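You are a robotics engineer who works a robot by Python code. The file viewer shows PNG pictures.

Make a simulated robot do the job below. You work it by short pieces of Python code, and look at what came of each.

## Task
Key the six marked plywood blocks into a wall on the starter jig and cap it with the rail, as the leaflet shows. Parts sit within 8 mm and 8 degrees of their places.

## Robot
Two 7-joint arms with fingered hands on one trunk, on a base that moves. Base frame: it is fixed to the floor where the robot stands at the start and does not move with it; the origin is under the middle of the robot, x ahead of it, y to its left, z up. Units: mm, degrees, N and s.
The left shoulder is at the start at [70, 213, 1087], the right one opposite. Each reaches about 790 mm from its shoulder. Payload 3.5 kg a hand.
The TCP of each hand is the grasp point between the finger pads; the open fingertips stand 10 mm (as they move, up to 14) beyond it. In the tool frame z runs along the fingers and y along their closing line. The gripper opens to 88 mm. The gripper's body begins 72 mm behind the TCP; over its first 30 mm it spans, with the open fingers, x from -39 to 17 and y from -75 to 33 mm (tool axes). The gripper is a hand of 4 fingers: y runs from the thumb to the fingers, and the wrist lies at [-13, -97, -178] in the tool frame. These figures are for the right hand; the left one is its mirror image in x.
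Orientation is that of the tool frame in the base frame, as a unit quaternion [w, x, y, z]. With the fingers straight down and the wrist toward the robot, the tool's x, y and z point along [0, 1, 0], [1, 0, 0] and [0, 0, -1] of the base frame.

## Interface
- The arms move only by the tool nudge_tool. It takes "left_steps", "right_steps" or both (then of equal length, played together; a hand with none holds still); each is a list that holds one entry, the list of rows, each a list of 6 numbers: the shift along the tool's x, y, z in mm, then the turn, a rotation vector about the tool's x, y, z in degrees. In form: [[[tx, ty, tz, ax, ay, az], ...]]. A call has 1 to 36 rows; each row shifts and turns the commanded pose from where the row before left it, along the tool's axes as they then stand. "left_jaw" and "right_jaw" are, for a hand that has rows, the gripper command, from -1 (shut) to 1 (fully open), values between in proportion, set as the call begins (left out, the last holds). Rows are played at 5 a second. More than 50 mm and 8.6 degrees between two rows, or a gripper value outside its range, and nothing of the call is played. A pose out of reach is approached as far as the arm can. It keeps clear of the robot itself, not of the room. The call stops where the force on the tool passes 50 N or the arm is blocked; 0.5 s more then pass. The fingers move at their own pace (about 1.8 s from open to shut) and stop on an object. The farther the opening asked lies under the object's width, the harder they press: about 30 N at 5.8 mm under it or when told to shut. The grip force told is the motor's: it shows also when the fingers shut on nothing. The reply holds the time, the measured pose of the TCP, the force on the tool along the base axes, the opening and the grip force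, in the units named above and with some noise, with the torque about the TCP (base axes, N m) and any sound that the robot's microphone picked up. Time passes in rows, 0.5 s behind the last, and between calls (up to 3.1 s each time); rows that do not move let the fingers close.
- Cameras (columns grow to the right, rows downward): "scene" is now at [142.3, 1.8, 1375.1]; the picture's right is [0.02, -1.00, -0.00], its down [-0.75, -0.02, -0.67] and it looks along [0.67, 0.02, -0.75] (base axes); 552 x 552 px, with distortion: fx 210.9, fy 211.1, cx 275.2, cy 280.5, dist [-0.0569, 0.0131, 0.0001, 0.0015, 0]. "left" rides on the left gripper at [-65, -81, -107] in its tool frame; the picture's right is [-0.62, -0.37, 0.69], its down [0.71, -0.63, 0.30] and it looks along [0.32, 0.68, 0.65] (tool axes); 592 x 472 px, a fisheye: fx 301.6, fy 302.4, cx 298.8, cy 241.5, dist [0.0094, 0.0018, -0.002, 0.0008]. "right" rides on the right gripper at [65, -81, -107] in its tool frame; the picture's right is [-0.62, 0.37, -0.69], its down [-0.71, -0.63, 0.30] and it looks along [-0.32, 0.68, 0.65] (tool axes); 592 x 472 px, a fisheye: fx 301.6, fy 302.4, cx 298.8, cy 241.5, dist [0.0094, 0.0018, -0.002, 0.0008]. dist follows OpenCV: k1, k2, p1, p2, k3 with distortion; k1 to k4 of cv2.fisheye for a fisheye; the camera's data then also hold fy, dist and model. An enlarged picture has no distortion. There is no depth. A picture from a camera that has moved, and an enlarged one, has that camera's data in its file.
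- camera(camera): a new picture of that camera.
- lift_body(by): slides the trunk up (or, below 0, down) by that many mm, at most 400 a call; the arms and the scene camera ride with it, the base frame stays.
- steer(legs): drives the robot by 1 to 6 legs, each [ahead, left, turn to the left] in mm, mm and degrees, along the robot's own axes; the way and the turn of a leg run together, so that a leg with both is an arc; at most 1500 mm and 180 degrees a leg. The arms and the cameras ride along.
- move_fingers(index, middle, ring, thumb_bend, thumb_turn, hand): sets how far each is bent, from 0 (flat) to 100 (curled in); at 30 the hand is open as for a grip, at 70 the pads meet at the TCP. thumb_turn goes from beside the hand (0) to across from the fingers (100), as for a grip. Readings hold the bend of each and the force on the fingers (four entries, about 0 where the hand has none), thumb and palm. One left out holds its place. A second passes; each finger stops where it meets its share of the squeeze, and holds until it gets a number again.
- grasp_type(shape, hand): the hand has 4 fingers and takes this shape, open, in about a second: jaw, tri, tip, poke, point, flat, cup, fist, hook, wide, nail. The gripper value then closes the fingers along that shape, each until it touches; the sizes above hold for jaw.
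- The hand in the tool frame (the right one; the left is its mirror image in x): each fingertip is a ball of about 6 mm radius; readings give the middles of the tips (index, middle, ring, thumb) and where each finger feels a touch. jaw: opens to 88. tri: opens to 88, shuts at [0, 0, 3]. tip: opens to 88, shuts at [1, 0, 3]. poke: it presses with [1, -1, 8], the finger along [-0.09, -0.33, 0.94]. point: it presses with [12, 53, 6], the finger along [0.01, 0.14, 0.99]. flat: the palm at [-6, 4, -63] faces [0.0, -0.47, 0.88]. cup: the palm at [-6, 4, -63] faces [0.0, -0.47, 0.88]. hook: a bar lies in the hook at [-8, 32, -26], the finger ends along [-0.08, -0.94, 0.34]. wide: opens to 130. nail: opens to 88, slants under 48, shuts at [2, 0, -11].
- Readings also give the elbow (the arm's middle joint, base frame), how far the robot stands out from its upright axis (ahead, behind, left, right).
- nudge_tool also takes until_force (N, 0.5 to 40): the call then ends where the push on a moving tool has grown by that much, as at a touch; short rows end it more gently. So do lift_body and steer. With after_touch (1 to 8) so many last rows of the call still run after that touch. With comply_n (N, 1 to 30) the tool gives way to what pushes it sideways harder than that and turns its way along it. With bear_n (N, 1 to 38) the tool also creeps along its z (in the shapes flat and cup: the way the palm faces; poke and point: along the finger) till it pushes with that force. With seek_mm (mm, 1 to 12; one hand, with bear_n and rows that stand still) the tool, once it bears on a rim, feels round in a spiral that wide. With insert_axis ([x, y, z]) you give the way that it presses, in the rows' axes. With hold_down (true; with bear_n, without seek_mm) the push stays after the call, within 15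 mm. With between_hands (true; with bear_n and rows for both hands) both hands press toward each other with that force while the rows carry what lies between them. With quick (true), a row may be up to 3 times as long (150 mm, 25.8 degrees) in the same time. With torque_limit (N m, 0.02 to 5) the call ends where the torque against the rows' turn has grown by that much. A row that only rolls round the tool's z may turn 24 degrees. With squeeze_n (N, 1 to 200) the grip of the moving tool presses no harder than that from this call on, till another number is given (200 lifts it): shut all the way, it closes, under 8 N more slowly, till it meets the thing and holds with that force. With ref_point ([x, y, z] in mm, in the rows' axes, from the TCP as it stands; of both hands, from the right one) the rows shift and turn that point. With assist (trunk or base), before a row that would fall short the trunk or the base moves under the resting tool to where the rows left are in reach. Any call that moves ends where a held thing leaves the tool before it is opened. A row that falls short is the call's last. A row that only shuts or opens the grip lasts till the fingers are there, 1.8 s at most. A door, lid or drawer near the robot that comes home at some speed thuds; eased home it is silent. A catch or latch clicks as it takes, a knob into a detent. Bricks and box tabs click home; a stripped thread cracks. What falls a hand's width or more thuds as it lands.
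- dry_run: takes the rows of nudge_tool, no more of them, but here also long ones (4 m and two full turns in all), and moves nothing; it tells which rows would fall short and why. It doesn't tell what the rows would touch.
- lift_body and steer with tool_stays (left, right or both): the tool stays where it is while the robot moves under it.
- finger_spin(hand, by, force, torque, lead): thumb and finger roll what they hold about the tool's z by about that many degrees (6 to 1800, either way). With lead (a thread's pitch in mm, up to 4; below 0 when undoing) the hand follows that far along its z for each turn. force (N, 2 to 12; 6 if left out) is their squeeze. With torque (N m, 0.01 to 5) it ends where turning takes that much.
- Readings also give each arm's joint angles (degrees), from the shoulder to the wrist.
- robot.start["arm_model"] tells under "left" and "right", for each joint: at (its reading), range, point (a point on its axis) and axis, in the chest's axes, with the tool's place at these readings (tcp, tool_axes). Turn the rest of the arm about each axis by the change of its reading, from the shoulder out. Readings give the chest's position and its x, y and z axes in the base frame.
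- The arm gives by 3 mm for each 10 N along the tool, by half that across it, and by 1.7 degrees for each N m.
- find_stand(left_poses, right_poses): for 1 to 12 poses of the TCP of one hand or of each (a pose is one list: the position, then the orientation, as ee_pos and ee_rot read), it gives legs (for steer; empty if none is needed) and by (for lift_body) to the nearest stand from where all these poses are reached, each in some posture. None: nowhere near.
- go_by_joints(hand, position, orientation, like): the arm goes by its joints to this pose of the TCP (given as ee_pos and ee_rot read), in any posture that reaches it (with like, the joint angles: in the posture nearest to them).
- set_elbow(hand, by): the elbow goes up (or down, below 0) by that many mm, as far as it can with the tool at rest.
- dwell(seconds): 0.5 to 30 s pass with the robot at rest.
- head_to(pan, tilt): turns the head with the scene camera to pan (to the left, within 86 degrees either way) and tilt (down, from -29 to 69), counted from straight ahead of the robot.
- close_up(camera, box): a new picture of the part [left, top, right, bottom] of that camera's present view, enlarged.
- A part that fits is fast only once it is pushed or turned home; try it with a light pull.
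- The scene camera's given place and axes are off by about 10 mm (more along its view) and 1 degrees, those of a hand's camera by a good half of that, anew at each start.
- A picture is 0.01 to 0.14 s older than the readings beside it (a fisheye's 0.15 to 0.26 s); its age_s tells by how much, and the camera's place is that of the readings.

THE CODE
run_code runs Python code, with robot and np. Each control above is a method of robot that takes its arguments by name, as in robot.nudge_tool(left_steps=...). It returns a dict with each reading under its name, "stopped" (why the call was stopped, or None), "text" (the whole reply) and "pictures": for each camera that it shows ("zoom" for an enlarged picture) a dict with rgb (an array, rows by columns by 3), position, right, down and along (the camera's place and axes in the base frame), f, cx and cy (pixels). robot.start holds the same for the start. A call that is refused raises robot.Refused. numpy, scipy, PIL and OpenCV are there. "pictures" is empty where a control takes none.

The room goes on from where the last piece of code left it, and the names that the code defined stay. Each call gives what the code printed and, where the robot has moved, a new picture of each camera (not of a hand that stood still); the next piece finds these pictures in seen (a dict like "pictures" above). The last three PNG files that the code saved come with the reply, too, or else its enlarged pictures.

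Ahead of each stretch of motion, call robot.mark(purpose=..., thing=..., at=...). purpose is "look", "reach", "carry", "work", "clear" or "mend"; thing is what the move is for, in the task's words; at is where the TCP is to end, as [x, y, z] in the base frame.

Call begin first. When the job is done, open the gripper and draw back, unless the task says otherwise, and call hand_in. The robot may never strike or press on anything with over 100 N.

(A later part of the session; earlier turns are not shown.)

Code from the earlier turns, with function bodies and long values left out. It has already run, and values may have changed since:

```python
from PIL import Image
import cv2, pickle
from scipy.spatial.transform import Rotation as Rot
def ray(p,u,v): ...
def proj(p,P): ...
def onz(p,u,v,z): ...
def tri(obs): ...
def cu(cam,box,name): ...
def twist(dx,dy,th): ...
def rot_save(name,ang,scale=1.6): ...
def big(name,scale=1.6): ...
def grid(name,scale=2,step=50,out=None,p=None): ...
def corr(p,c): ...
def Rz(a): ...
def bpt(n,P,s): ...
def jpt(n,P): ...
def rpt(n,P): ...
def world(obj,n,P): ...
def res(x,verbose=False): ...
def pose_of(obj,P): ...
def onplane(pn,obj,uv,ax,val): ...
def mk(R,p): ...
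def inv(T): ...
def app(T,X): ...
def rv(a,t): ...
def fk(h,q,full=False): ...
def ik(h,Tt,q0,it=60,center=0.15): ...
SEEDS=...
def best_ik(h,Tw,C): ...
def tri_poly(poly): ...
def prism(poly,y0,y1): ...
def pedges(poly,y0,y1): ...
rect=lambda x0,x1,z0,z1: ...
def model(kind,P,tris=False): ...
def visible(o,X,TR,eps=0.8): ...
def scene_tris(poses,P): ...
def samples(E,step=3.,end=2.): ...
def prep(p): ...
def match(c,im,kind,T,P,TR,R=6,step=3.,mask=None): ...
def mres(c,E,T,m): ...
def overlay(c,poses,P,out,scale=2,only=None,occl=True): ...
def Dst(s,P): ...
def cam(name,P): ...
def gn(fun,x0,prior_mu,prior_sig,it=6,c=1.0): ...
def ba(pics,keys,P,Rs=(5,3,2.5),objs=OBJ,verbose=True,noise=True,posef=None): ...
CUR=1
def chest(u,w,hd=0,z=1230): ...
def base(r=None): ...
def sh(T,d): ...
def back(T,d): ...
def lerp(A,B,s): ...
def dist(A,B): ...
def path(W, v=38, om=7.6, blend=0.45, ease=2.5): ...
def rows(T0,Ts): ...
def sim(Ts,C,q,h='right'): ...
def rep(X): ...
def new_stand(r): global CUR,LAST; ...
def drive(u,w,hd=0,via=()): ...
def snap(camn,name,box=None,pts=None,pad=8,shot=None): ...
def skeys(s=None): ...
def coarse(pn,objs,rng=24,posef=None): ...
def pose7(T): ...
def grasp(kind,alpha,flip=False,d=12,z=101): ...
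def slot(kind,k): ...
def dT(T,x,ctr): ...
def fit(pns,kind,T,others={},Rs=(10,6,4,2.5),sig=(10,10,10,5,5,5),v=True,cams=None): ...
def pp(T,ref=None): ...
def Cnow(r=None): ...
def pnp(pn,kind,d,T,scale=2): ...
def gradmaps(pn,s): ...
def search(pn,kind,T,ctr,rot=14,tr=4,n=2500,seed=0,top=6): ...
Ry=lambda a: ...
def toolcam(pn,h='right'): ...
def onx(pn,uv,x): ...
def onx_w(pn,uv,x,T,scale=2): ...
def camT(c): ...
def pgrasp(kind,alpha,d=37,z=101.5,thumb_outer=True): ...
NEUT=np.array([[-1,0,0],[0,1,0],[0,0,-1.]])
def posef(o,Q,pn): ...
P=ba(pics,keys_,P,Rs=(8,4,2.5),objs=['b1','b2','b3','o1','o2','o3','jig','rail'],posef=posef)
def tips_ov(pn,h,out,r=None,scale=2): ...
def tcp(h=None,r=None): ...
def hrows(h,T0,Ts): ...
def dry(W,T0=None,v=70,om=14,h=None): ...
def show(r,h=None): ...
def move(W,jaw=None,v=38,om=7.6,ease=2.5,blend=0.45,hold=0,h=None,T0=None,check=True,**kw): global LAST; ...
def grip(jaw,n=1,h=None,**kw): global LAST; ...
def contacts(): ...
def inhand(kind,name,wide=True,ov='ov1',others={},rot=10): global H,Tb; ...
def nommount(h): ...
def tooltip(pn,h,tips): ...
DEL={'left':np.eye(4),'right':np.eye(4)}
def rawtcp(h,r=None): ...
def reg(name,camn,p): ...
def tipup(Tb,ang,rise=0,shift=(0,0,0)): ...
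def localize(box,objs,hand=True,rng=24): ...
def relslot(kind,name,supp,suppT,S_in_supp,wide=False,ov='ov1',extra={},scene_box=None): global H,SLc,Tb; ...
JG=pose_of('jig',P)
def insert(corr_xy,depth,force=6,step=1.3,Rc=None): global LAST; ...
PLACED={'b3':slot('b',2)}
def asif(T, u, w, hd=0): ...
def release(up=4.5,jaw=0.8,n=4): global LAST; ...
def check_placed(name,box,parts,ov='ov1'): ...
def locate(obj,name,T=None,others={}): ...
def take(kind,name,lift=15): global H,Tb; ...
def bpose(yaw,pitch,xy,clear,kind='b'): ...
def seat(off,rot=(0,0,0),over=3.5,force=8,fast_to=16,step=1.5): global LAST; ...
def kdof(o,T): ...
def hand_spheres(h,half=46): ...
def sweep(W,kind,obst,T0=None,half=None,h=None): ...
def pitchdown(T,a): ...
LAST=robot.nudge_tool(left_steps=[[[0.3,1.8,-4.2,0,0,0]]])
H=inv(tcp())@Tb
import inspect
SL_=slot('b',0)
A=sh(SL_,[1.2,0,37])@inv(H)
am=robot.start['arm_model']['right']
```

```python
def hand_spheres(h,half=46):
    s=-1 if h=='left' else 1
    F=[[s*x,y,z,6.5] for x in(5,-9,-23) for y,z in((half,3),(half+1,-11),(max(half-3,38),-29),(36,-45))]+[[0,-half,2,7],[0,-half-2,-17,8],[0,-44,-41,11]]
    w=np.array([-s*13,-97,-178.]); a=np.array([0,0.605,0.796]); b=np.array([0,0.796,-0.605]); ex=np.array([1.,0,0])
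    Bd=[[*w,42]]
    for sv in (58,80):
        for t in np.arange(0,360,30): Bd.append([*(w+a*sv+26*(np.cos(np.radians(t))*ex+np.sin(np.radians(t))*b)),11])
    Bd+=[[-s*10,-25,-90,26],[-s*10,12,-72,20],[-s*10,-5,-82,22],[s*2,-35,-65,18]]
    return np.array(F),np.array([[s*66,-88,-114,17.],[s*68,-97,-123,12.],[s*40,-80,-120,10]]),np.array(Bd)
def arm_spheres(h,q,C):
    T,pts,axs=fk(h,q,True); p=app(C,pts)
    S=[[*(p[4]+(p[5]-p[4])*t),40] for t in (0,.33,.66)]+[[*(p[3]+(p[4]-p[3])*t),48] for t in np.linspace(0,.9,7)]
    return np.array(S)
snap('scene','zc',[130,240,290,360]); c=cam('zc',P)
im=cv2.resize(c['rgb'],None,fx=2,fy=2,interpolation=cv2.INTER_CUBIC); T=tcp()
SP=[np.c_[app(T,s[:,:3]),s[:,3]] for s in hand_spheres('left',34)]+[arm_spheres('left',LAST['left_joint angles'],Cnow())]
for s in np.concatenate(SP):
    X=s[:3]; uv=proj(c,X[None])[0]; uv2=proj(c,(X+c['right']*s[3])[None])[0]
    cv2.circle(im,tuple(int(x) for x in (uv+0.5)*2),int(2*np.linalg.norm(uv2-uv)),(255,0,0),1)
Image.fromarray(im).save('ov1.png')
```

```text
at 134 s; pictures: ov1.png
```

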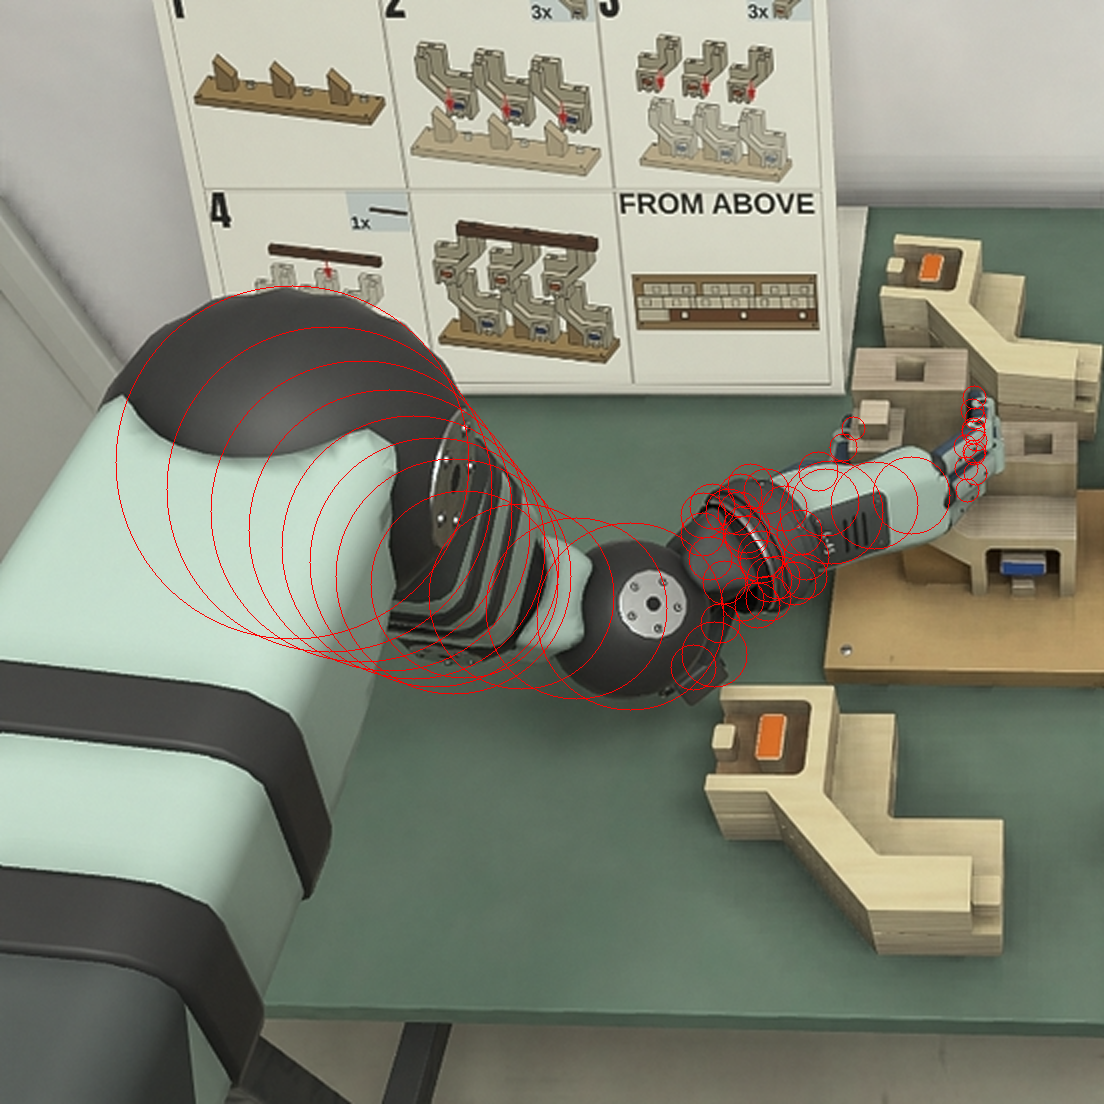

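```python
def ograsp(alpha,beta=0,d=37,z=104.5):
    G=pgrasp('o',alpha,d=d,z=z)
    # roll about the block's Z axis through the finger contact
    piv=np.array([30,-P['L']+d,z]); R=Rz(beta)
    return mk(R,piv-R@piv)@G
def clear(T,obst,h='right',half=46,q=None,C=None):
    SP=[np.c_[app(T,s[:,:3]),s[:,3]] for s in hand_spheres(h,half)]
    if q is not None: SP.append(arm_spheres(h,q,C))
    return {o:[int(round((kdof(o,To).query(s[:,:3])[0]-s[:,3]).min())) for s in SP] for o,To in obst.items()}
To2=pose_of('o2',P); print(pp(To2))
for al in (0,4,8,12,16):
  for be in (0,-8,-14):
    Tg=To2@ograsp(al,be)
    print(al,be,Tg[:3,3],'wrist',app(Tg,[-13,-97,-178]),clear(Tg,{'b2':PLACED['b2'],'b1':PLACED['b1'],'o2':To2}))
```

```text
p [-95.83 193.49 829.79] rot [-66.37  73.63 -73.63]
0 0 [  1.91 123.04 822.25] wrist [   4.81   25.22 1000.25] {'b2': [53, 7, 8], 'b1': [80, 88, 12], 'o2': [4, 90, 11]}
0 -8 [  1.94 123.33 826.42] wrist [   7.5    51.09 1016.19] {'b2': [56, 25, 31], 'b1': [81, 93, 31], 'o2': [4, 95, 18]}
0 -14 [  2.   123.93 829.5 ] wrist [   9.65   71.8  1025.68] {'b2': [58, 41, 50], 'b1': [83, 100, 48], 'o2': [4, 99, 24]}
4 0 [  1.91 123.04 822.25] wrist [ 17.12  23.94 998.91] {'b2': [53, 6, 16], 'b1': [78, 79, 2], 'o2': [3, 91, 11]}
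4 -8 [  1.94 123.33 826.42] wrist [  19.79   49.62 1014.86] {'b2': [56, 25, 36], 'b1': [79, 86, 23], 'o2': [3, 95, 18]}
4 -14 [  2.   123.93 829.5 ] wrist [  21.93   70.2  1024.38] {'b2': [58, 42, 54], 'b1': [81, 93, 42], 'o2': [3, 99, 24]}
8 0 [  1.91 123.04 822.25] wrist [ 29.32  22.67 996.71] {'b2': [53, 5, 25], 'b1': [77, 71, -7], 'o2': [3, 91, 10]}
8 -8 [  1.94 123.33 826.42] wrist [  31.96   48.05 1012.68] {'b2': [56, 25, 43], 'b1': [77, 78, 17], 'o2': [3, 96, 18]}
8 -14 [  2.   123.93 829.5 ] wrist [  34.07   68.4  1022.24] {'b2': [58, 42, 59], 'b1': [80, 86, 37], 'o2': [3, 100, 23]}
12 0 [  1.91 123.04 822.25] wrist [ 41.33  21.42 993.66] {'b2': [52, 4, 24], 'b1': [75, 63, -14], 'o2': [3, 92, 10]}
12 -8 [  1.94 123.33 826.42] wrist [  43.93   46.38 1009.66] {'b2': [56, 25, 44], 'b1': [76, 71, 12], 'o2': [3, 96, 17]}
12 -14 [  2.   123.93 829.5 ] wrist [  46.01   66.42 1019.28] {'b2': [58, 42, 58], 'b1': [78, 80, 32], 'o2': [3, 101, 23]}
16 0 [  1.91 123.04 822.25] wrist [ 53.1   20.2  989.77] {'b2': [52, 3, 23], 'b1': [74, 54, -18], 'o2': [3, 92, 9]}
16 -8 [  1.94 123.33 826.42] wrist [  55.64   44.62 1005.81] {'b2': [55, 25, 43], 'b1': [74, 63, 8], 'o2': [3, 97, 16]}
16 -14 [  2.   123.93 829.5 ] wrist [  57.69   64.26 1015.51] {'b2': [58, 42, 57], 'b1': [77, 73, 28], 'o2': [3, 102, 22]}
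at 134 s; pictures: none, as the robot has not moved
```

```python
import time
t0=time.time()
Go2=ograsp(4,-5)
def droop(G,a):
    piv=G[:3,3]; R=Rot.from_euler('x',-a,degrees=True).as_matrix(); return mk(R,piv-R@piv)@G
print(droop(Go2,4)[:3,2], ograsp(8,-5)[:3,2])
Tpick=To2@Go2; Tpl=slot('o',0)@droop(Go2,4)
for nm,T in (('pick',Tpick),('place',sh(Tpl,[0,0,15]))):
    print(nm,T[:3,3])
    for w in (-420,-470,-520,-570,-620,-670,-720):
        print(w,[int(round(best_ik('right',T,chest(u,w))[0])) for u in (-300,-240,-180,-120,-60,0,60)])
print(time.time()-t0)
```

```text
[ 0.09  0.99 -0.14] [ 0.09  0.99 -0.14]
pick [  1.92 123.16 824.86]
-420 [52, 47, 41, 35, 29, 22, 14]
-470 [49, 44, 38, 33, 26, 19, 8]
-520 [45, 40, 34, 28, 20, 8, -73]
-570 [11, 27, 25, 16, -7, -25, -79]
-620 [-46, -39, -37, -43, -51, -68, -102]
-670 [-92, -83, -82, -86, -98, -113, -136]
-720 [-138, -131, -126, -133, -139, -157, -177]
place [ -16.58  -40.07 1072.39]
-420 [-8, -66, -95, -95, -63, -11, 8]
-470 [6, -7, -36, -33, -8, 6, 15]
-520 [1, 8, 5, 5, 9, 14, 23]
-570 [1, 3, 6, 11, 17, 23, 31]
-620 [8, 5, 4, 7, 14, 24, 34]
-670 [17, 17, 17, 21, 19, 23, 31]
-720 [16, 17, 21, 22, 20, 23, 28]
12.801975727081299
at 134 s; pictures: none, as the robot has not moved
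```

```python
for hd in (-15,0,15,30):
  for z in (1228,1275):
    print('hd',hd,'z',z)
    for w in (-500,-540,-580):
        print('  ',w,[(int(round(best_ik('right',Tpick,chest(u,w,hd,z))[0])),int(round(best_ik('right',sh(Tpl,[0,0,15]),chest(u,w,hd,z))[0]))) for u in (-120,-60,0,60,120)])
```

```text
hd -15 z 1228
   -500 [(5, 13), (-82, 16), (-185, 22), (-277, 27), (-367, 16)]
   -540 [(-27, 16), (-86, 23), (-160, 29), (-237, 26), (-315, 15)]
   -580 [(-61, 12), (-116, 28), (-192, 33), (-259, 24), (-329, 13)]
hd -15 z 1275
   -500 [(-16, 18), (-67, 21), (-149, 27), (-243, 28), (-329, 17)]
   -540 [(-45, 24), (-107, 28), (-181, 34), (-245, 27), (-316, 16)]
   -580 [(-79, 18), (-133, 25), (-209, 34), (-285, 25), (-350, 14)]
hd 0 z 1228
   -500 [(30, 1), (24, 4), (14, 11), (-39, 20), (-160, 19)]
   -540 [(25, 9), (16, 12), (1, 18), (-46, 26), (-128, 29)]
   -580 [(-5, 9), (-16, 15), (-33, 24), (-83, 32), (-158, 29)]
hd 0 z 1275
   -500 [(29, 7), (21, 10), (9, 16), (-72, 25), (-124, 22)]
   -540 [(20, 15), (8, 17), (-17, 23), (-81, 31), (-158, 29)]
   -580 [(-24, 16), (-35, 23), (-50, 30), (-100, 37), (-174, 30)]
hd 15 z 1228
   -500 [(47, -64), (41, -51), (34, -10), (26, 7), (15, 16)]
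   -540 [(45, -14), (39, 0), (31, 5), (21, 14), (4, 21)]
   -580 [(42, 6), (35, 8), (25, 13), (11, 20), (-25, 27)]
hd 15 z 1275
   -500 [(47, -19), (40, -3), (33, 5), (24, 13), (8, 20)]
   -540 [(45, 5), (37, 6), (29, 11), (15, 19), (-11, 25)]
   -580 [(40, 12), (32, 14), (18, 18), (-18, 18), (-44, 24)]
hd 30 z 1228
   -500 [(47, -96), (49, -100), (51, -82), (43, -29), (35, 5)]
   -540 [(58, -59), (58, -67), (50, -43), (43, 1), (34, 9)]
   -580 [(64, -18), (56, -17), (49, 1), (41, 6), (30, 15)]
hd 30 z 1275
   -500 [(55, -65), (57, -51), (51, -24), (43, 2), (34, 9)]
   -540 [(65, -19), (58, -16), (50, 0), (42, 6), (32, 14)]
   -580 [(63, 4), (56, 4), (48, 6), (39, 12), (23, 19)]
at 134 s; pictures: none, as the robot has not moved
```

```python
T0=sh(tcp('left'),[0,0,4.5]); R1=pitchdown(sh(back(T0,100),[0,0,62]),22)
B=base(); PARK=mk(NEUT,app(B,[420,330,1125]))
obst={'o1':pose_of('o1',P),'jig':JG,**PLACED}
WL=[back(T0,50),R1,PARK]
print(PARK[:3,3],dry(WL,h='left'), sweep(WL,None,obst,T0=T0,h='left'))
Ts=path([T0]+WL,v=38,om=7.6); print(len(Ts),sim(Ts,Cnow(),LAST['left_joint angles'],'left'))
# right arm
Hh=inv(droop(Go2,4)); A=sh(slot('o',0),[0,0,37])@inv(Hh)
Wp=[back(Tpick,200),back(Tpick,55),Tpick]; Wc=[sh(Tpick,[0,0,130]),sh(lerp(Tpick,A,0.45),[0,40,140]),sh(A,[0,0,30]),A,slot('o',0)@inv(Hh)]
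for st in [(10,-585,15),(20,-590,15),(30,-580,15),(0,-560,10),(40,-600,20),(60,-600,25)]:
    W=[asif(T,*st) for T in Wp+Wc]
    print(st,dry(W,h='right',v=90,om=18))
    C=chest(*st,z=1228); Tr=mk(Rz(90+st[2]),[st[0],st[1],0])@inv(B)@tcp('right')
    q,wv=sim(path([Tr]+Wp,v=25,om=6),C,LAST['right_joint angles']); print('   pick',q.round(),wv,clear(Tpick,PLACED,q=q,C=C))
    q,wv=sim(path([Tpick]+Wc,v=25,om=6),C,q); print('   place',q.round(),wv)
```

```text
[-310.83 -215.78 1125.  ] 10 rows: every row is in reach part,fingers,camera,body: {'o1': [999, 94, 20, 78], 'jig': [999, 47, 81, 58], 'b3': [999, 187, 330, 216], 'b1': [999, 52, 202, 85], 'b2': [999, 6, 94, 11]}
19 (array([161.94,  -6.28, -44.52, 130.9 , -38.4 ,  -4.36, -21.99]), array([0. , 0. , 6.5]))
(10, -585, 15) 14 rows: right hand would fall short: row 13 (row 13: the arm would meet the robot's body; short by 7.0 mm and 4.0 degrees; another posture of the arm reaches the last pose; with assist the robot looks for a place from which the rows are in reach)
   pick [ 85.  -4.  10.  34.  19. -17.  11.] [0.  0.  2.6] {'b3': [185, 211, 128, 132], 'b1': [78, 83, 15, 25], 'b2': [54, 18, 28, 37]}
   place [130. -18.   8. 129.   9.  84. -71.] [6.4 1.7 0. ]
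(20, -590, 15) 14 rows: right hand would fall short: row 13 (row 13: the arm would meet the robot's body; short by 4.0 mm and 2.0 degrees; another posture of the arm reaches the last pose; with assist the robot looks for a place from which the rows are in reach)
   pick [ 81.  -6.   8.  26.  19. -22.  12.] [0.  0.  2.7] {'b3': [185, 211, 128, 131], 'b1': [78, 83, 15, 23], 'b2': [54, 18, 28, 36]}
   place [130. -17.   9. 127.   5.  83. -76.] [0. 0. 3.]
(30, -580, 15) 14 rows: every row is in reach
   pick [ 83.  -6.  11.  31.  21. -18.  11.] [0.  0.  2.6] {'b3': [185, 211, 128, 132], 'b1': [78, 83, 15, 24], 'b2': [54, 18, 28, 37]}
   place [126.  -7.  22. 127.  31.  83. -68.] [ 0.   0.  12.4]
(0, -560, 10) 14 rows: every row is in reach
   pick [ 87.  -7.  17.  39.  23. -12.   6.] [0.  0.  2.5] {'b3': [185, 211, 128, 134], 'b1': [78, 83, 15, 27], 'b2': [54, 18, 28, 38]}
   place [129. -15.  18. 130.  23.  86. -68.] [0.  0.  1.1]
(40, -600, 20) 14 rows: every row is in reach
   pick [ 82.  -2.   6.  29.  18. -21.  16.] [0.  0.  2.7] {'b3': [185, 211, 128, 131], 'b1': [78, 83, 15, 23], 'b2': [54, 18, 28, 36]}
   place [127.  -6.  16. 127.  26.  83. -68.] [ 0.   0.  12.7]
(60, -600, 25) 14 rows: every row is in reach
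   pick [ 87.   2.   6.  39.  18. -16.  19.] [0.  0.  2.8] {'b3': [185, 211, 128, 132], 'b1': [78, 83, 15, 25], 'b2': [54, 18, 28, 38]}
   place [118.  12.  33. 127.  59.  86. -60.] [ 0.   0.  12.5]
at 134 s; pictures: scene
```

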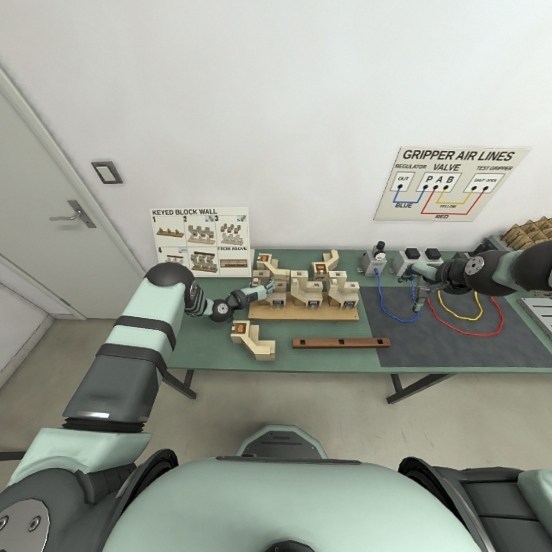

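```python
robot.mark(purpose='clear',thing='third blue block',at=rep(PARK[:3,3]))
release()
if max(LAST['left_finger forces'])<1:
    T0=tcp(); R1=pitchdown(sh(back(T0,100),[0,0,62]),22)
    r=move([back(T0,55),R1,PARK],v=34,om=7.6)
    check_placed('ck3',[240,245,375,335],['b2','b1','b3'])
```

```text
t 135.2 stop: None | tcp [-58.32  -8.31 922.5 ] F [-0.43  0.63 -0.8 ] Tq [ 0.01 -0.03 -0.01] w 79.5 gf 0.1 meanF [-1.67 -0.36  0.31]
  fingers [0.0, 0.1, 0.1, 0.1, 0.0, 0.0] tips [[-5.5, 45.5, 2.1], [10.3, 47.4, 2.4], [22.8, 46.2, -1.1], [0.1, -48.0, 1.9]] q [94.9, -1.3, -11.7, 78.3, -68.4, 41.8, -132.2] chest z 1227.3
t 139.7 stop: None | tcp [-310.49 -215.48 1127.2 ] F [0.04 0.31 0.3 ] Tq [-0.04  0.   -0.01] w 81.4 gf 0.1 meanF 
  fingers [0.1, 0.0, 0.0, 0.0, 0.1, 0.1] tips [[-4.4, 44.5, 3.6], [10.0, 45.4, 3.4], [23.8, 45.7, -0.1], [-0.2, -46.3, 2.4]] q [159.1, -9.8, -49.0, 131.3, -44.4, -3.7, -21.2] chest z 1227.8
  rows 20 err to goal [0.33 0.3  2.2 ] 0.26
fit b dx [ 0.75 -1.51  2.3  -0.1   0.06  1.78] sd [0.08 0.61 0.78 0.18 0.11 0.17] [('ck3', 519, 524, 0.29)]
b2 d [ 0.46 -0.5   2.25] rot [-0.11  0.06  1.78]
fit b dx [-0.25 -0.16  1.14 -0.38 -0.33  0.08] sd [0.12 0.6  0.76 0.18 0.09 0.16] [('ck3', 496, 533, 0.25)]
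b1 d [ 0.24 -0.68  1.32] rot [-0.38 -0.33  0.08]
fit b dx [-0.29  0.21  0.38 -0.52 -0.21  0.21] sd [0.32 0.69 0.91 0.17 0.08 0.15] [('ck3', 456, 524, 0.23)]
b3 d [ 0.01 -0.45  0.47] rot [-0.52 -0.21  0.21]
at 140 s; pictures: scene, left, ov1.png
```

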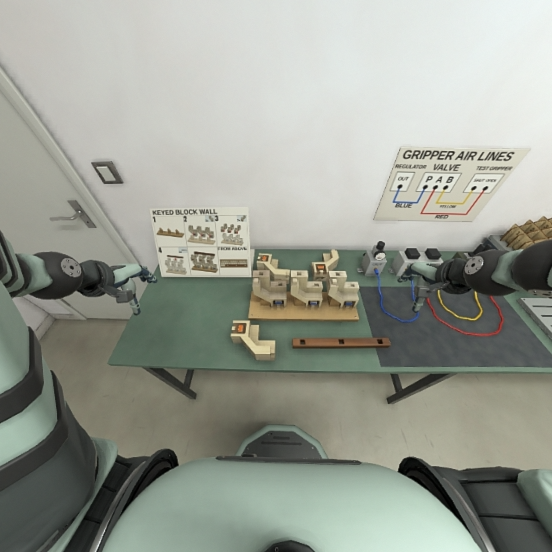

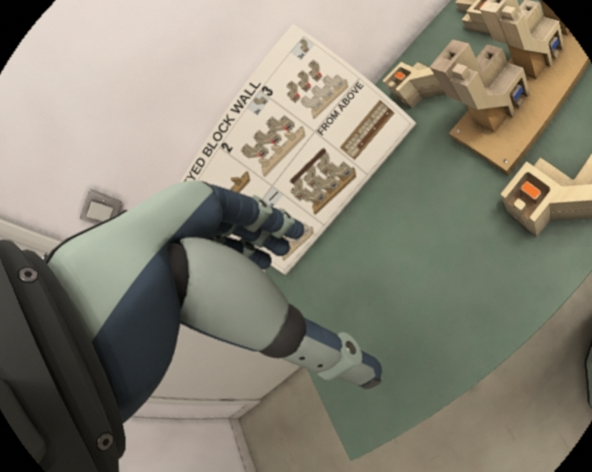

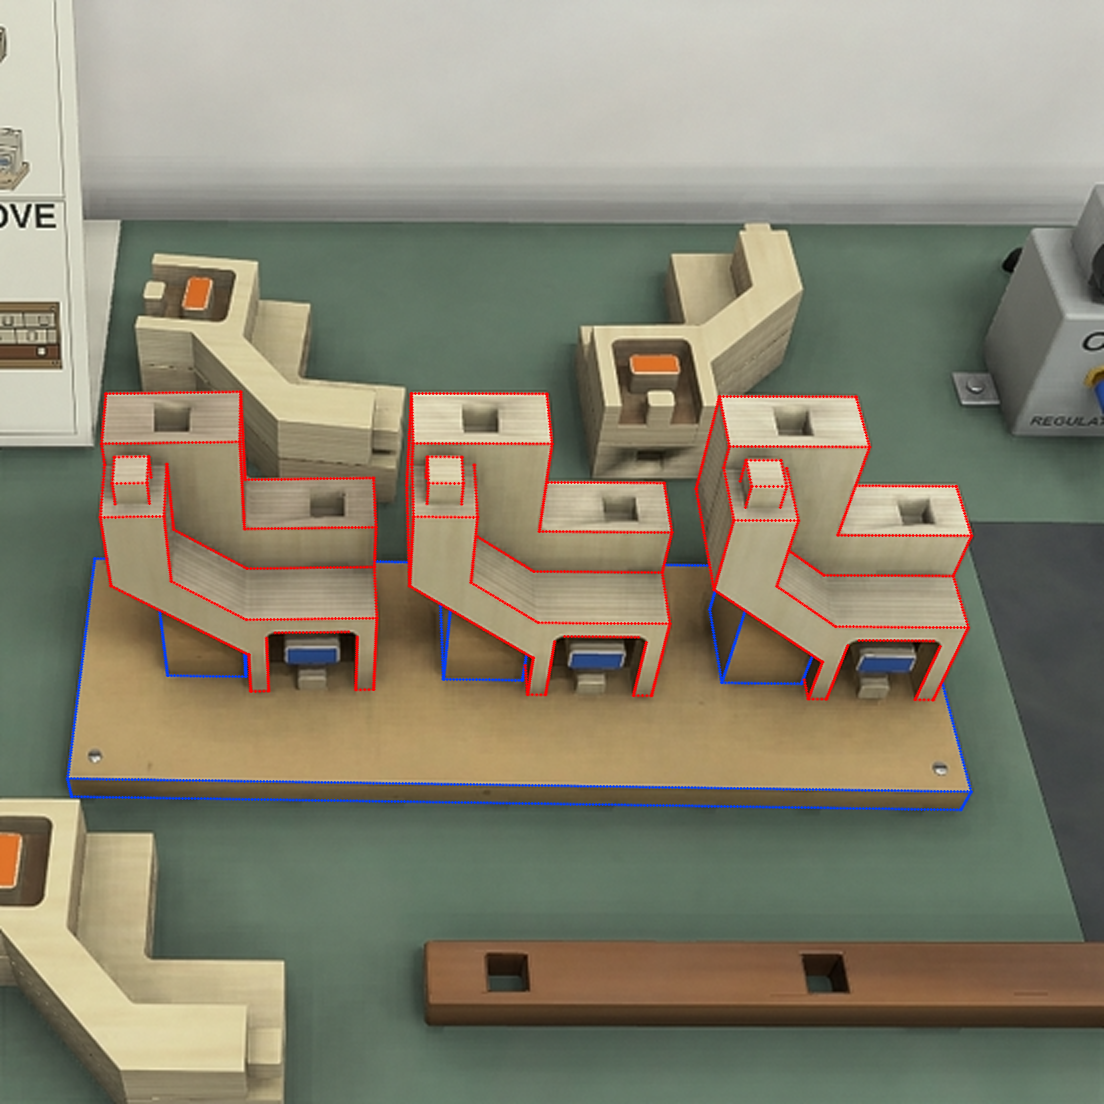

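```python
snap('scene','ck3a',[243,262,308,327])
pts=np.concatenate([app(PLACED[o],model('b',P).reshape(-1,3)) for o in ('b2','b1')]+[np.array([[-110,-80,800],[100,-80,800]])])
snap('left','ck3b',pts=pts)
for nm in ('ck3a','ck3b'):
    Tj=fit([nm],'j',JG,others=PLACED,Rs=(12,8,5,2.5),sig=(3,3,3,.3,.3,.3))
    oth={k:Tj@inv(JG)@v for k,v in PLACED.items()}
    T=fit([nm],'b',oth['b2'],others={'jig':Tj,'b1':oth['b1']},Rs=(16,10,6,3,2.5),sig=(3,3,3,3,3,3))
    print(nm,pp(JG@inv(Tj)@T,PLACED['b2']),'tenon',app(JG@inv(Tj)@T,[P['tx'],-15,P['h2']])-app(PLACED['b2'],[P['tx'],-15,P['h2']]))
    overlay(cam(nm,P),{'jig':Tj,'b2':T},P,'ov_'+nm)
```

```text
fit j dx [ 2.31 -0.91  0.8  -0.05 -0.03 -0.03] sd [0.07 0.36 0.6  0.13 0.11 0.07] [('ck3a', 328, 335, 0.18)]
fit b dx [ 0.69 -0.69  0.87 -0.12 -0.02  1.68] sd [0.04 0.37 0.47 0.11 0.06 0.09] [('ck3a', 522, 524, 0.47)]
ck3a d [0.54 0.22 0.87] rot [-0.12 -0.02  1.68] tenon [ 0.96 -1.72  0.88]
fit j dx [ 3.7  -1.47  3.38  0.46 -0.12 -0.18] sd [0.39 0.33 0.57 0.18 0.12 0.07] [('ck3b', 554, 643, 0.17)]
fit b dx [-0.51 -1.29  2.16 -0.23 -0.11  1.73] sd [0.38 0.47 0.54 0.13 0.08 0.13] [('ck3b', 488, 506, 0.26)]
ck3b d [-0.53 -0.48  2.21] rot [-0.23 -0.1   1.73] tenon [-0.29 -2.24  2.14]
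at 140 s; pictures: ov_ck3a.png, ov_ck3b.png
```

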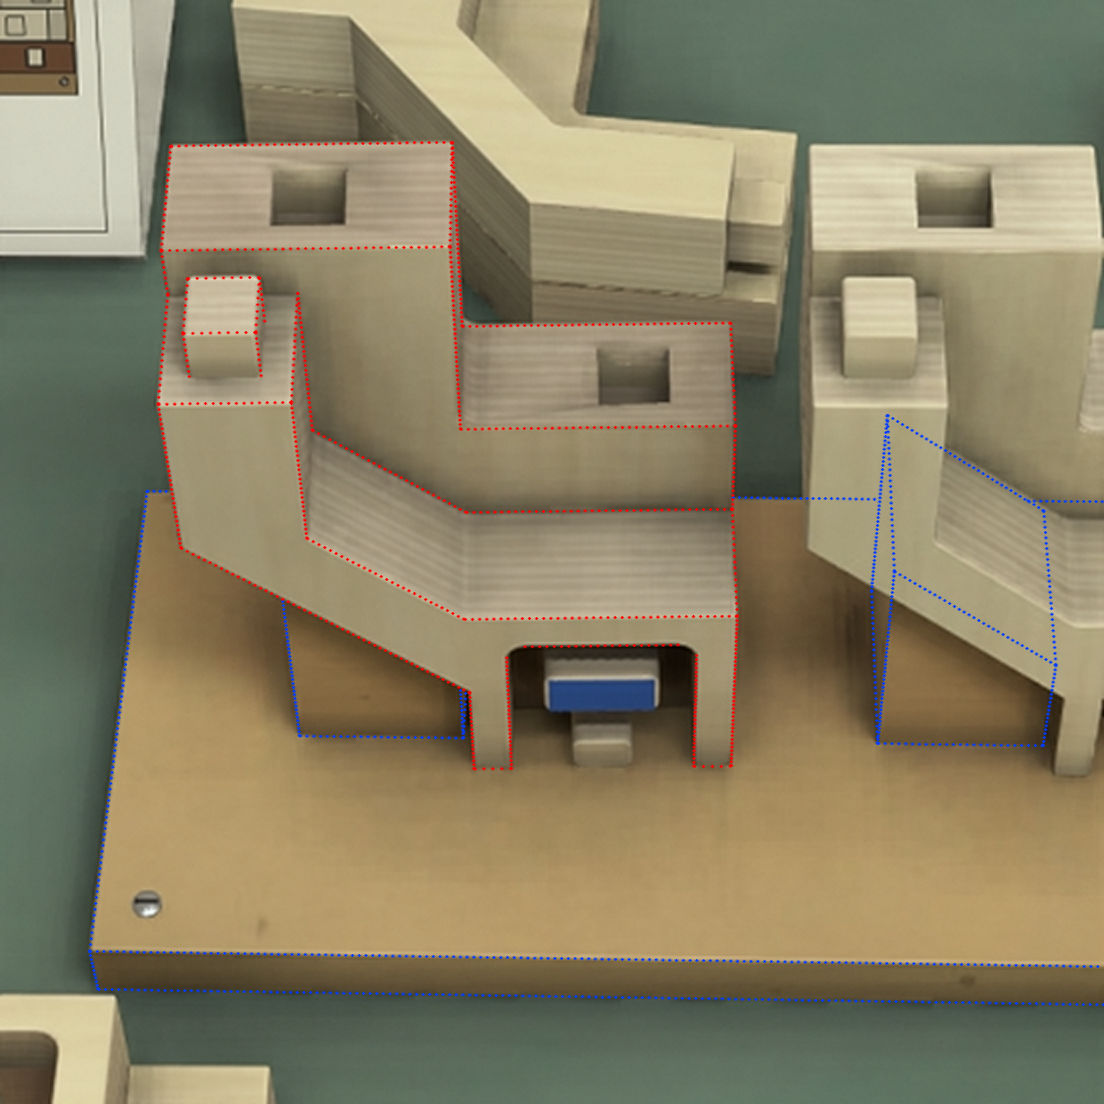

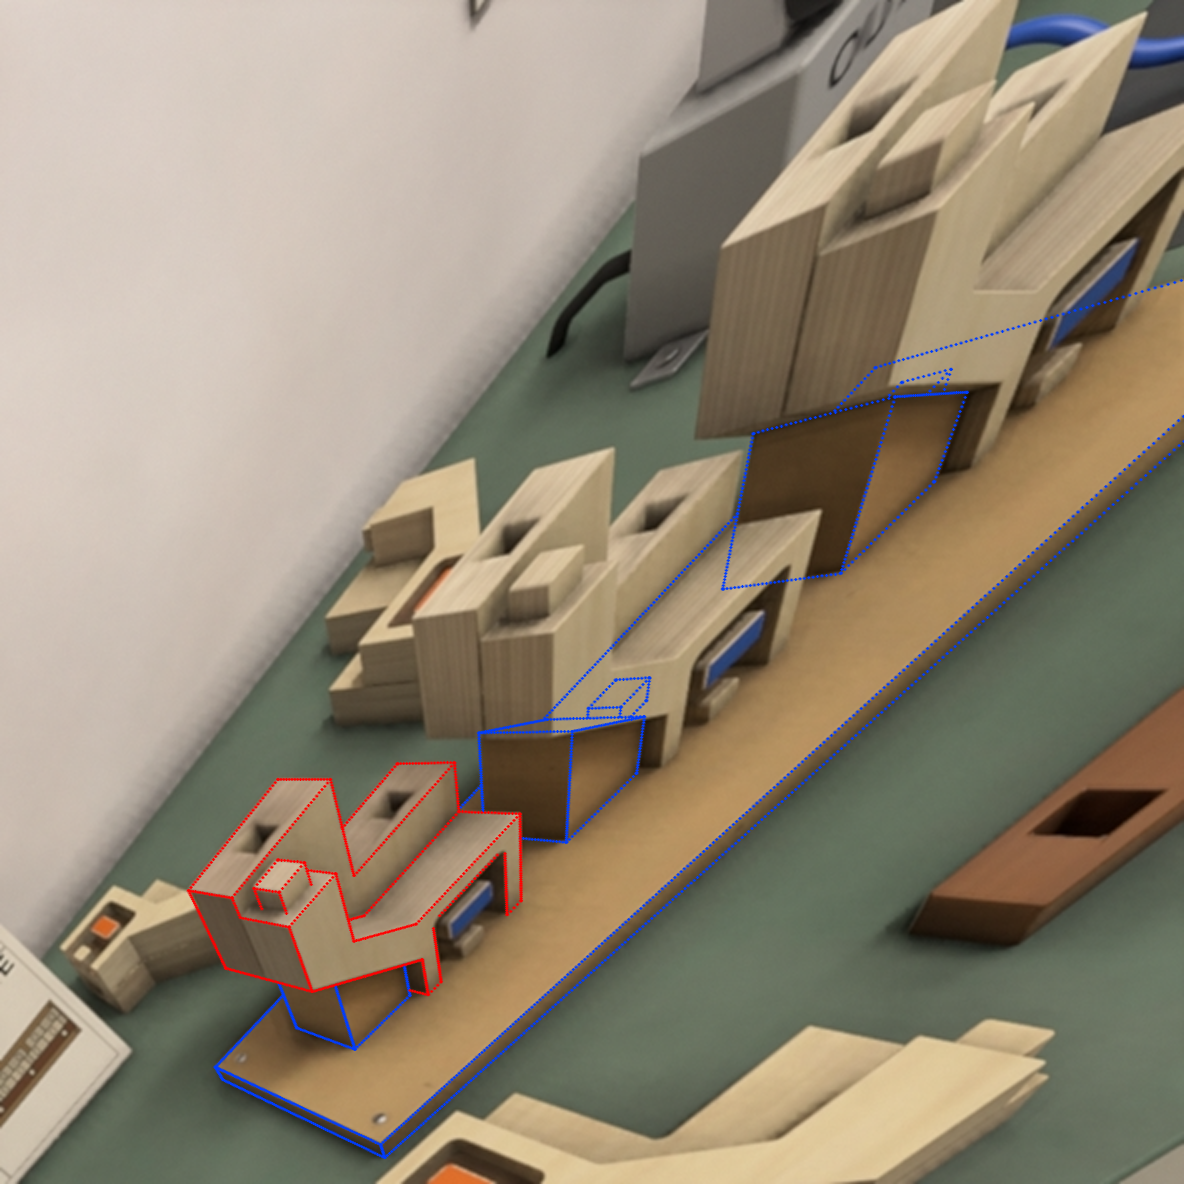

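```python
PLACED['b2']=mk(Rz(1.7),PLACED['b2'][:3,3]+[0.4,0,0.8])
HAND='right'
for st in [(50,-600,22),(45,-595,20),(60,-600,25)]:
    print(st,dry([asif(T,*st) for T in Wp+Wc],h='right',v=60,om=12))
robot.mark(purpose='reach',thing='first orange block, behind the blue row',at=rep(Tpick[:3,3]))
r=drive(50,-600,22)
snap('scene','s_full'); Image.fromarray(cv2.resize(cam('s_full',P)['rgb'],None,fx=2,fy=2,interpolation=cv2.INTER_CUBIC)).save('full.png')
```

```text
(50, -600, 22) 20 rows: every row is in reach
(45, -595, 20) 21 rows: every row is in reach
(60, -600, 25) 20 rows: every row is in reach
[[29.0, -36.6, 21.9]] -> [  55.83 -598.78] hd 22.488839934530517
t 141.7 stop: None | tcp [ 164.79  -71.67 1111.1 ] F [0.16 0.23 0.7 ] Tq [-0.02  0.03 -0.02] w 80.2 gf 0.1 meanF 
  fingers [0.0, 0.1, 0.0, 0.0, 0.0, 0.0] tips [[5.0, 42.8, 4.5], [-8.4, 45.7, 3.4], [-23.1, 46.1, -0.1], [-1.5, -46.6, 1.9]] q [170.5, 13.0, -16.0, 130.3, -2.5, -1.3, -19.6] chest z 1227.2
at 142 s; pictures: scene, right, left, full.png
```

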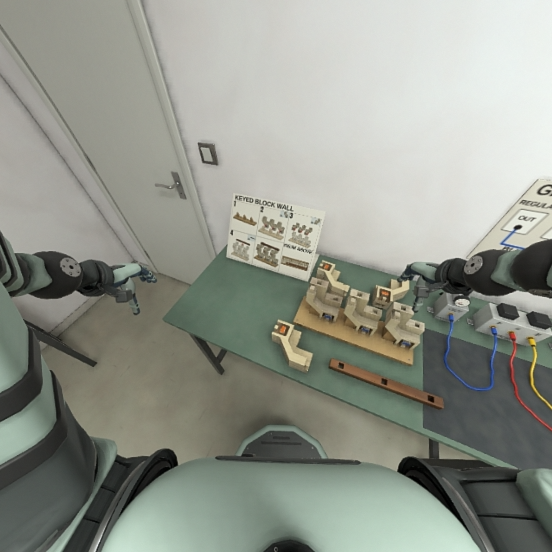

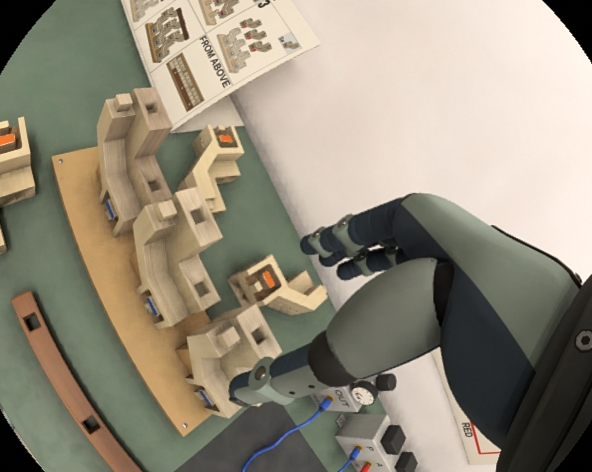

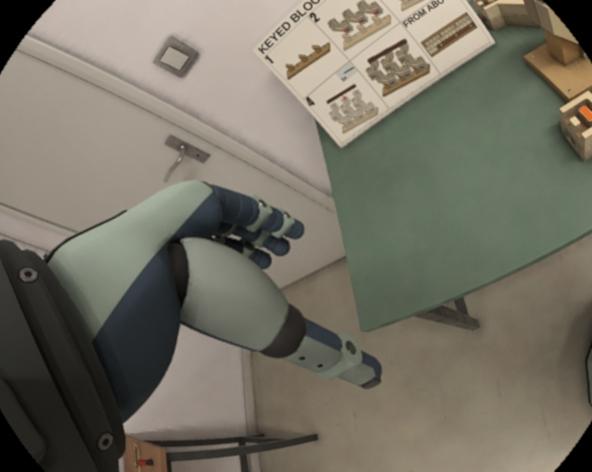

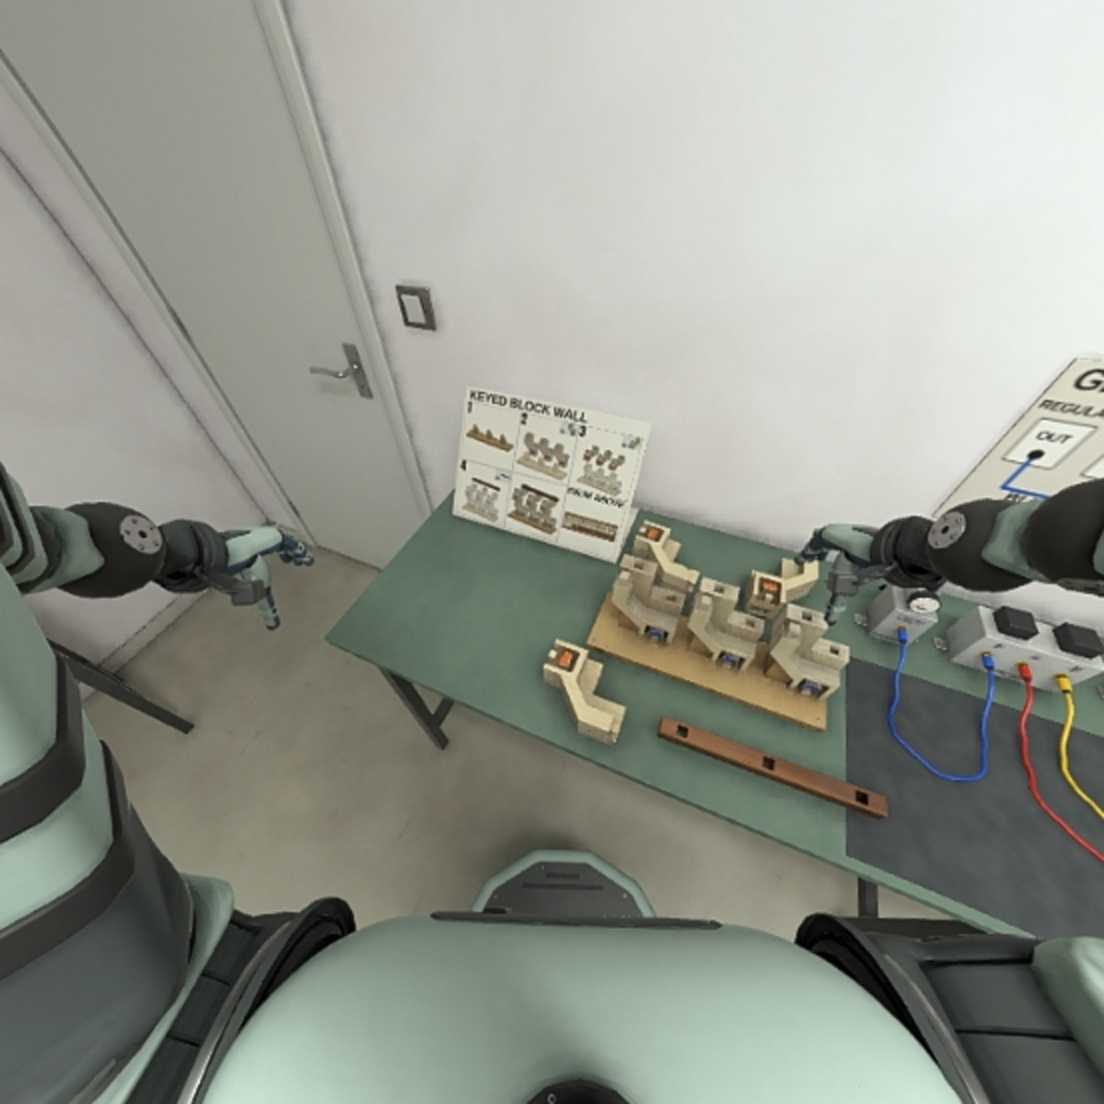

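```python
localize([265,255,450,415],['jig','rail','o1'],hand=False)
snap('right','hR10'); allp={'jig':JG,**PLACED,'o1':pose_of('o1',P),'o2':pose_of('o2',P),'o3':pose_of('o3',P),'rail':pose_of('rail',P)}
for o in ['jig','b2','b1','o2','o3','rail']:
    T=fit(['hR10'],o[0],allp[o],others={k:v for k,v in allp.items() if k!=o},Rs=(8,5,3,2.5),sig=(5,5,3,.5,.5,1)); print(o,pp(T,allp[o]))
overlay(cam('hR10',P),allp,P,'ov1'); overlay(cam('cL%d'%CUR,P),allp,P,'ov2')
print({k:round(float(v),2) for k,v in P.items() if k[:2] in('ri','le','cr','cl','cs','sc')}, DEL['right'], DEL['left'])
```

```text
coarse -2.0 0.0 0
cL10 ['jig 0.16(546)', 'rail 0.08(335)', 'o1 0.15(329)']
[0.82, -5.5, -0.14] [  54.34 -598.88]
fit j dx [ 0.35  1.58  0.32  2.4  -0.21 -0.12] sd [0.28 0.16 0.57 0.36 0.18 0.06] [('hR10', 500, 500, 0.53)]
jig d [0.42 2.33 0.37] rot [ 2.4  -0.21 -0.12]
fit b dx [ 1.7   1.79 -0.75 -0.08  0.   -0.05] sd [0.39 0.32 0.6  0.2  0.24 0.22] [('hR10', 484, 497, 0.28)]
b2 d [ 1.7   1.64 -0.76] rot [-0.08  0.   -0.05]
fit b dx [ 0.66  1.41 -0.3  -0.2  -0.08  0.43] sd [0.1  0.28 0.56 0.19 0.14 0.19] [('hR10', 492, 524, 0.22)]
b1 d [ 0.74  1.38 -0.27] rot [-0.2  -0.08  0.43]
fit o dx [ 0.13  2.55 -2.84  0.33 -0.24 -0.26] sd [0.46 0.92 1.1  0.25 0.24 0.15] [('hR10', 454, 478, 0.18)]
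o2 d [ 0.37  2.96 -2.91] rot [ 0.33 -0.24 -0.26]
fit o dx [ 1.05  2.68 -2.89 -0.07 -0.47 -0.29] sd [0.23 0.8  0.89 0.24 0.23 0.13] [('hR10', 492, 494, 0.25)]
o3 d [ 0.66  2.85 -3.09] rot [-0.07 -0.47 -0.29]
fit r dx [ 0.98  1.51 -3.34 -0.55 -0.24 -0.07] sd [0.23 0.1  1.11 0.32 0.47 0.06] [('hR10', 357, 357, 0.1)]
rail d [ 1.05  1.35 -3.34] rot [-0.55 -0.24 -0.07]
{'scene0': -6.61, 'scene1': 3.82, 'scene2': -7.11, 'scene3': -1.46, 'scene4': -0.8, 'scene5': 0.43, 'left0': -4.8, 'left1': 4.77, 'left2': -2.35, 'left3': -0.08, 'left4': -0.21, 'left5': 0.34, 'right0': -0.28, 'right1': -0.69, 'right2': 4.28, 'right3': 0.58, 'right4': -0.66, 'right5': -0.12} [[1. 0. 0. 0.]
 [0. 1. 0. 0.]
 [0. 0. 1. 0.]
 [0. 0. 0. 1.]] [[1. 0. 0. 0.]
 [0. 1. 0. 0.]
 [0. 0. 1. 0.]
 [0. 0. 0. 1.]]
at 142 s; pictures: ov1.png, ov2.png
```

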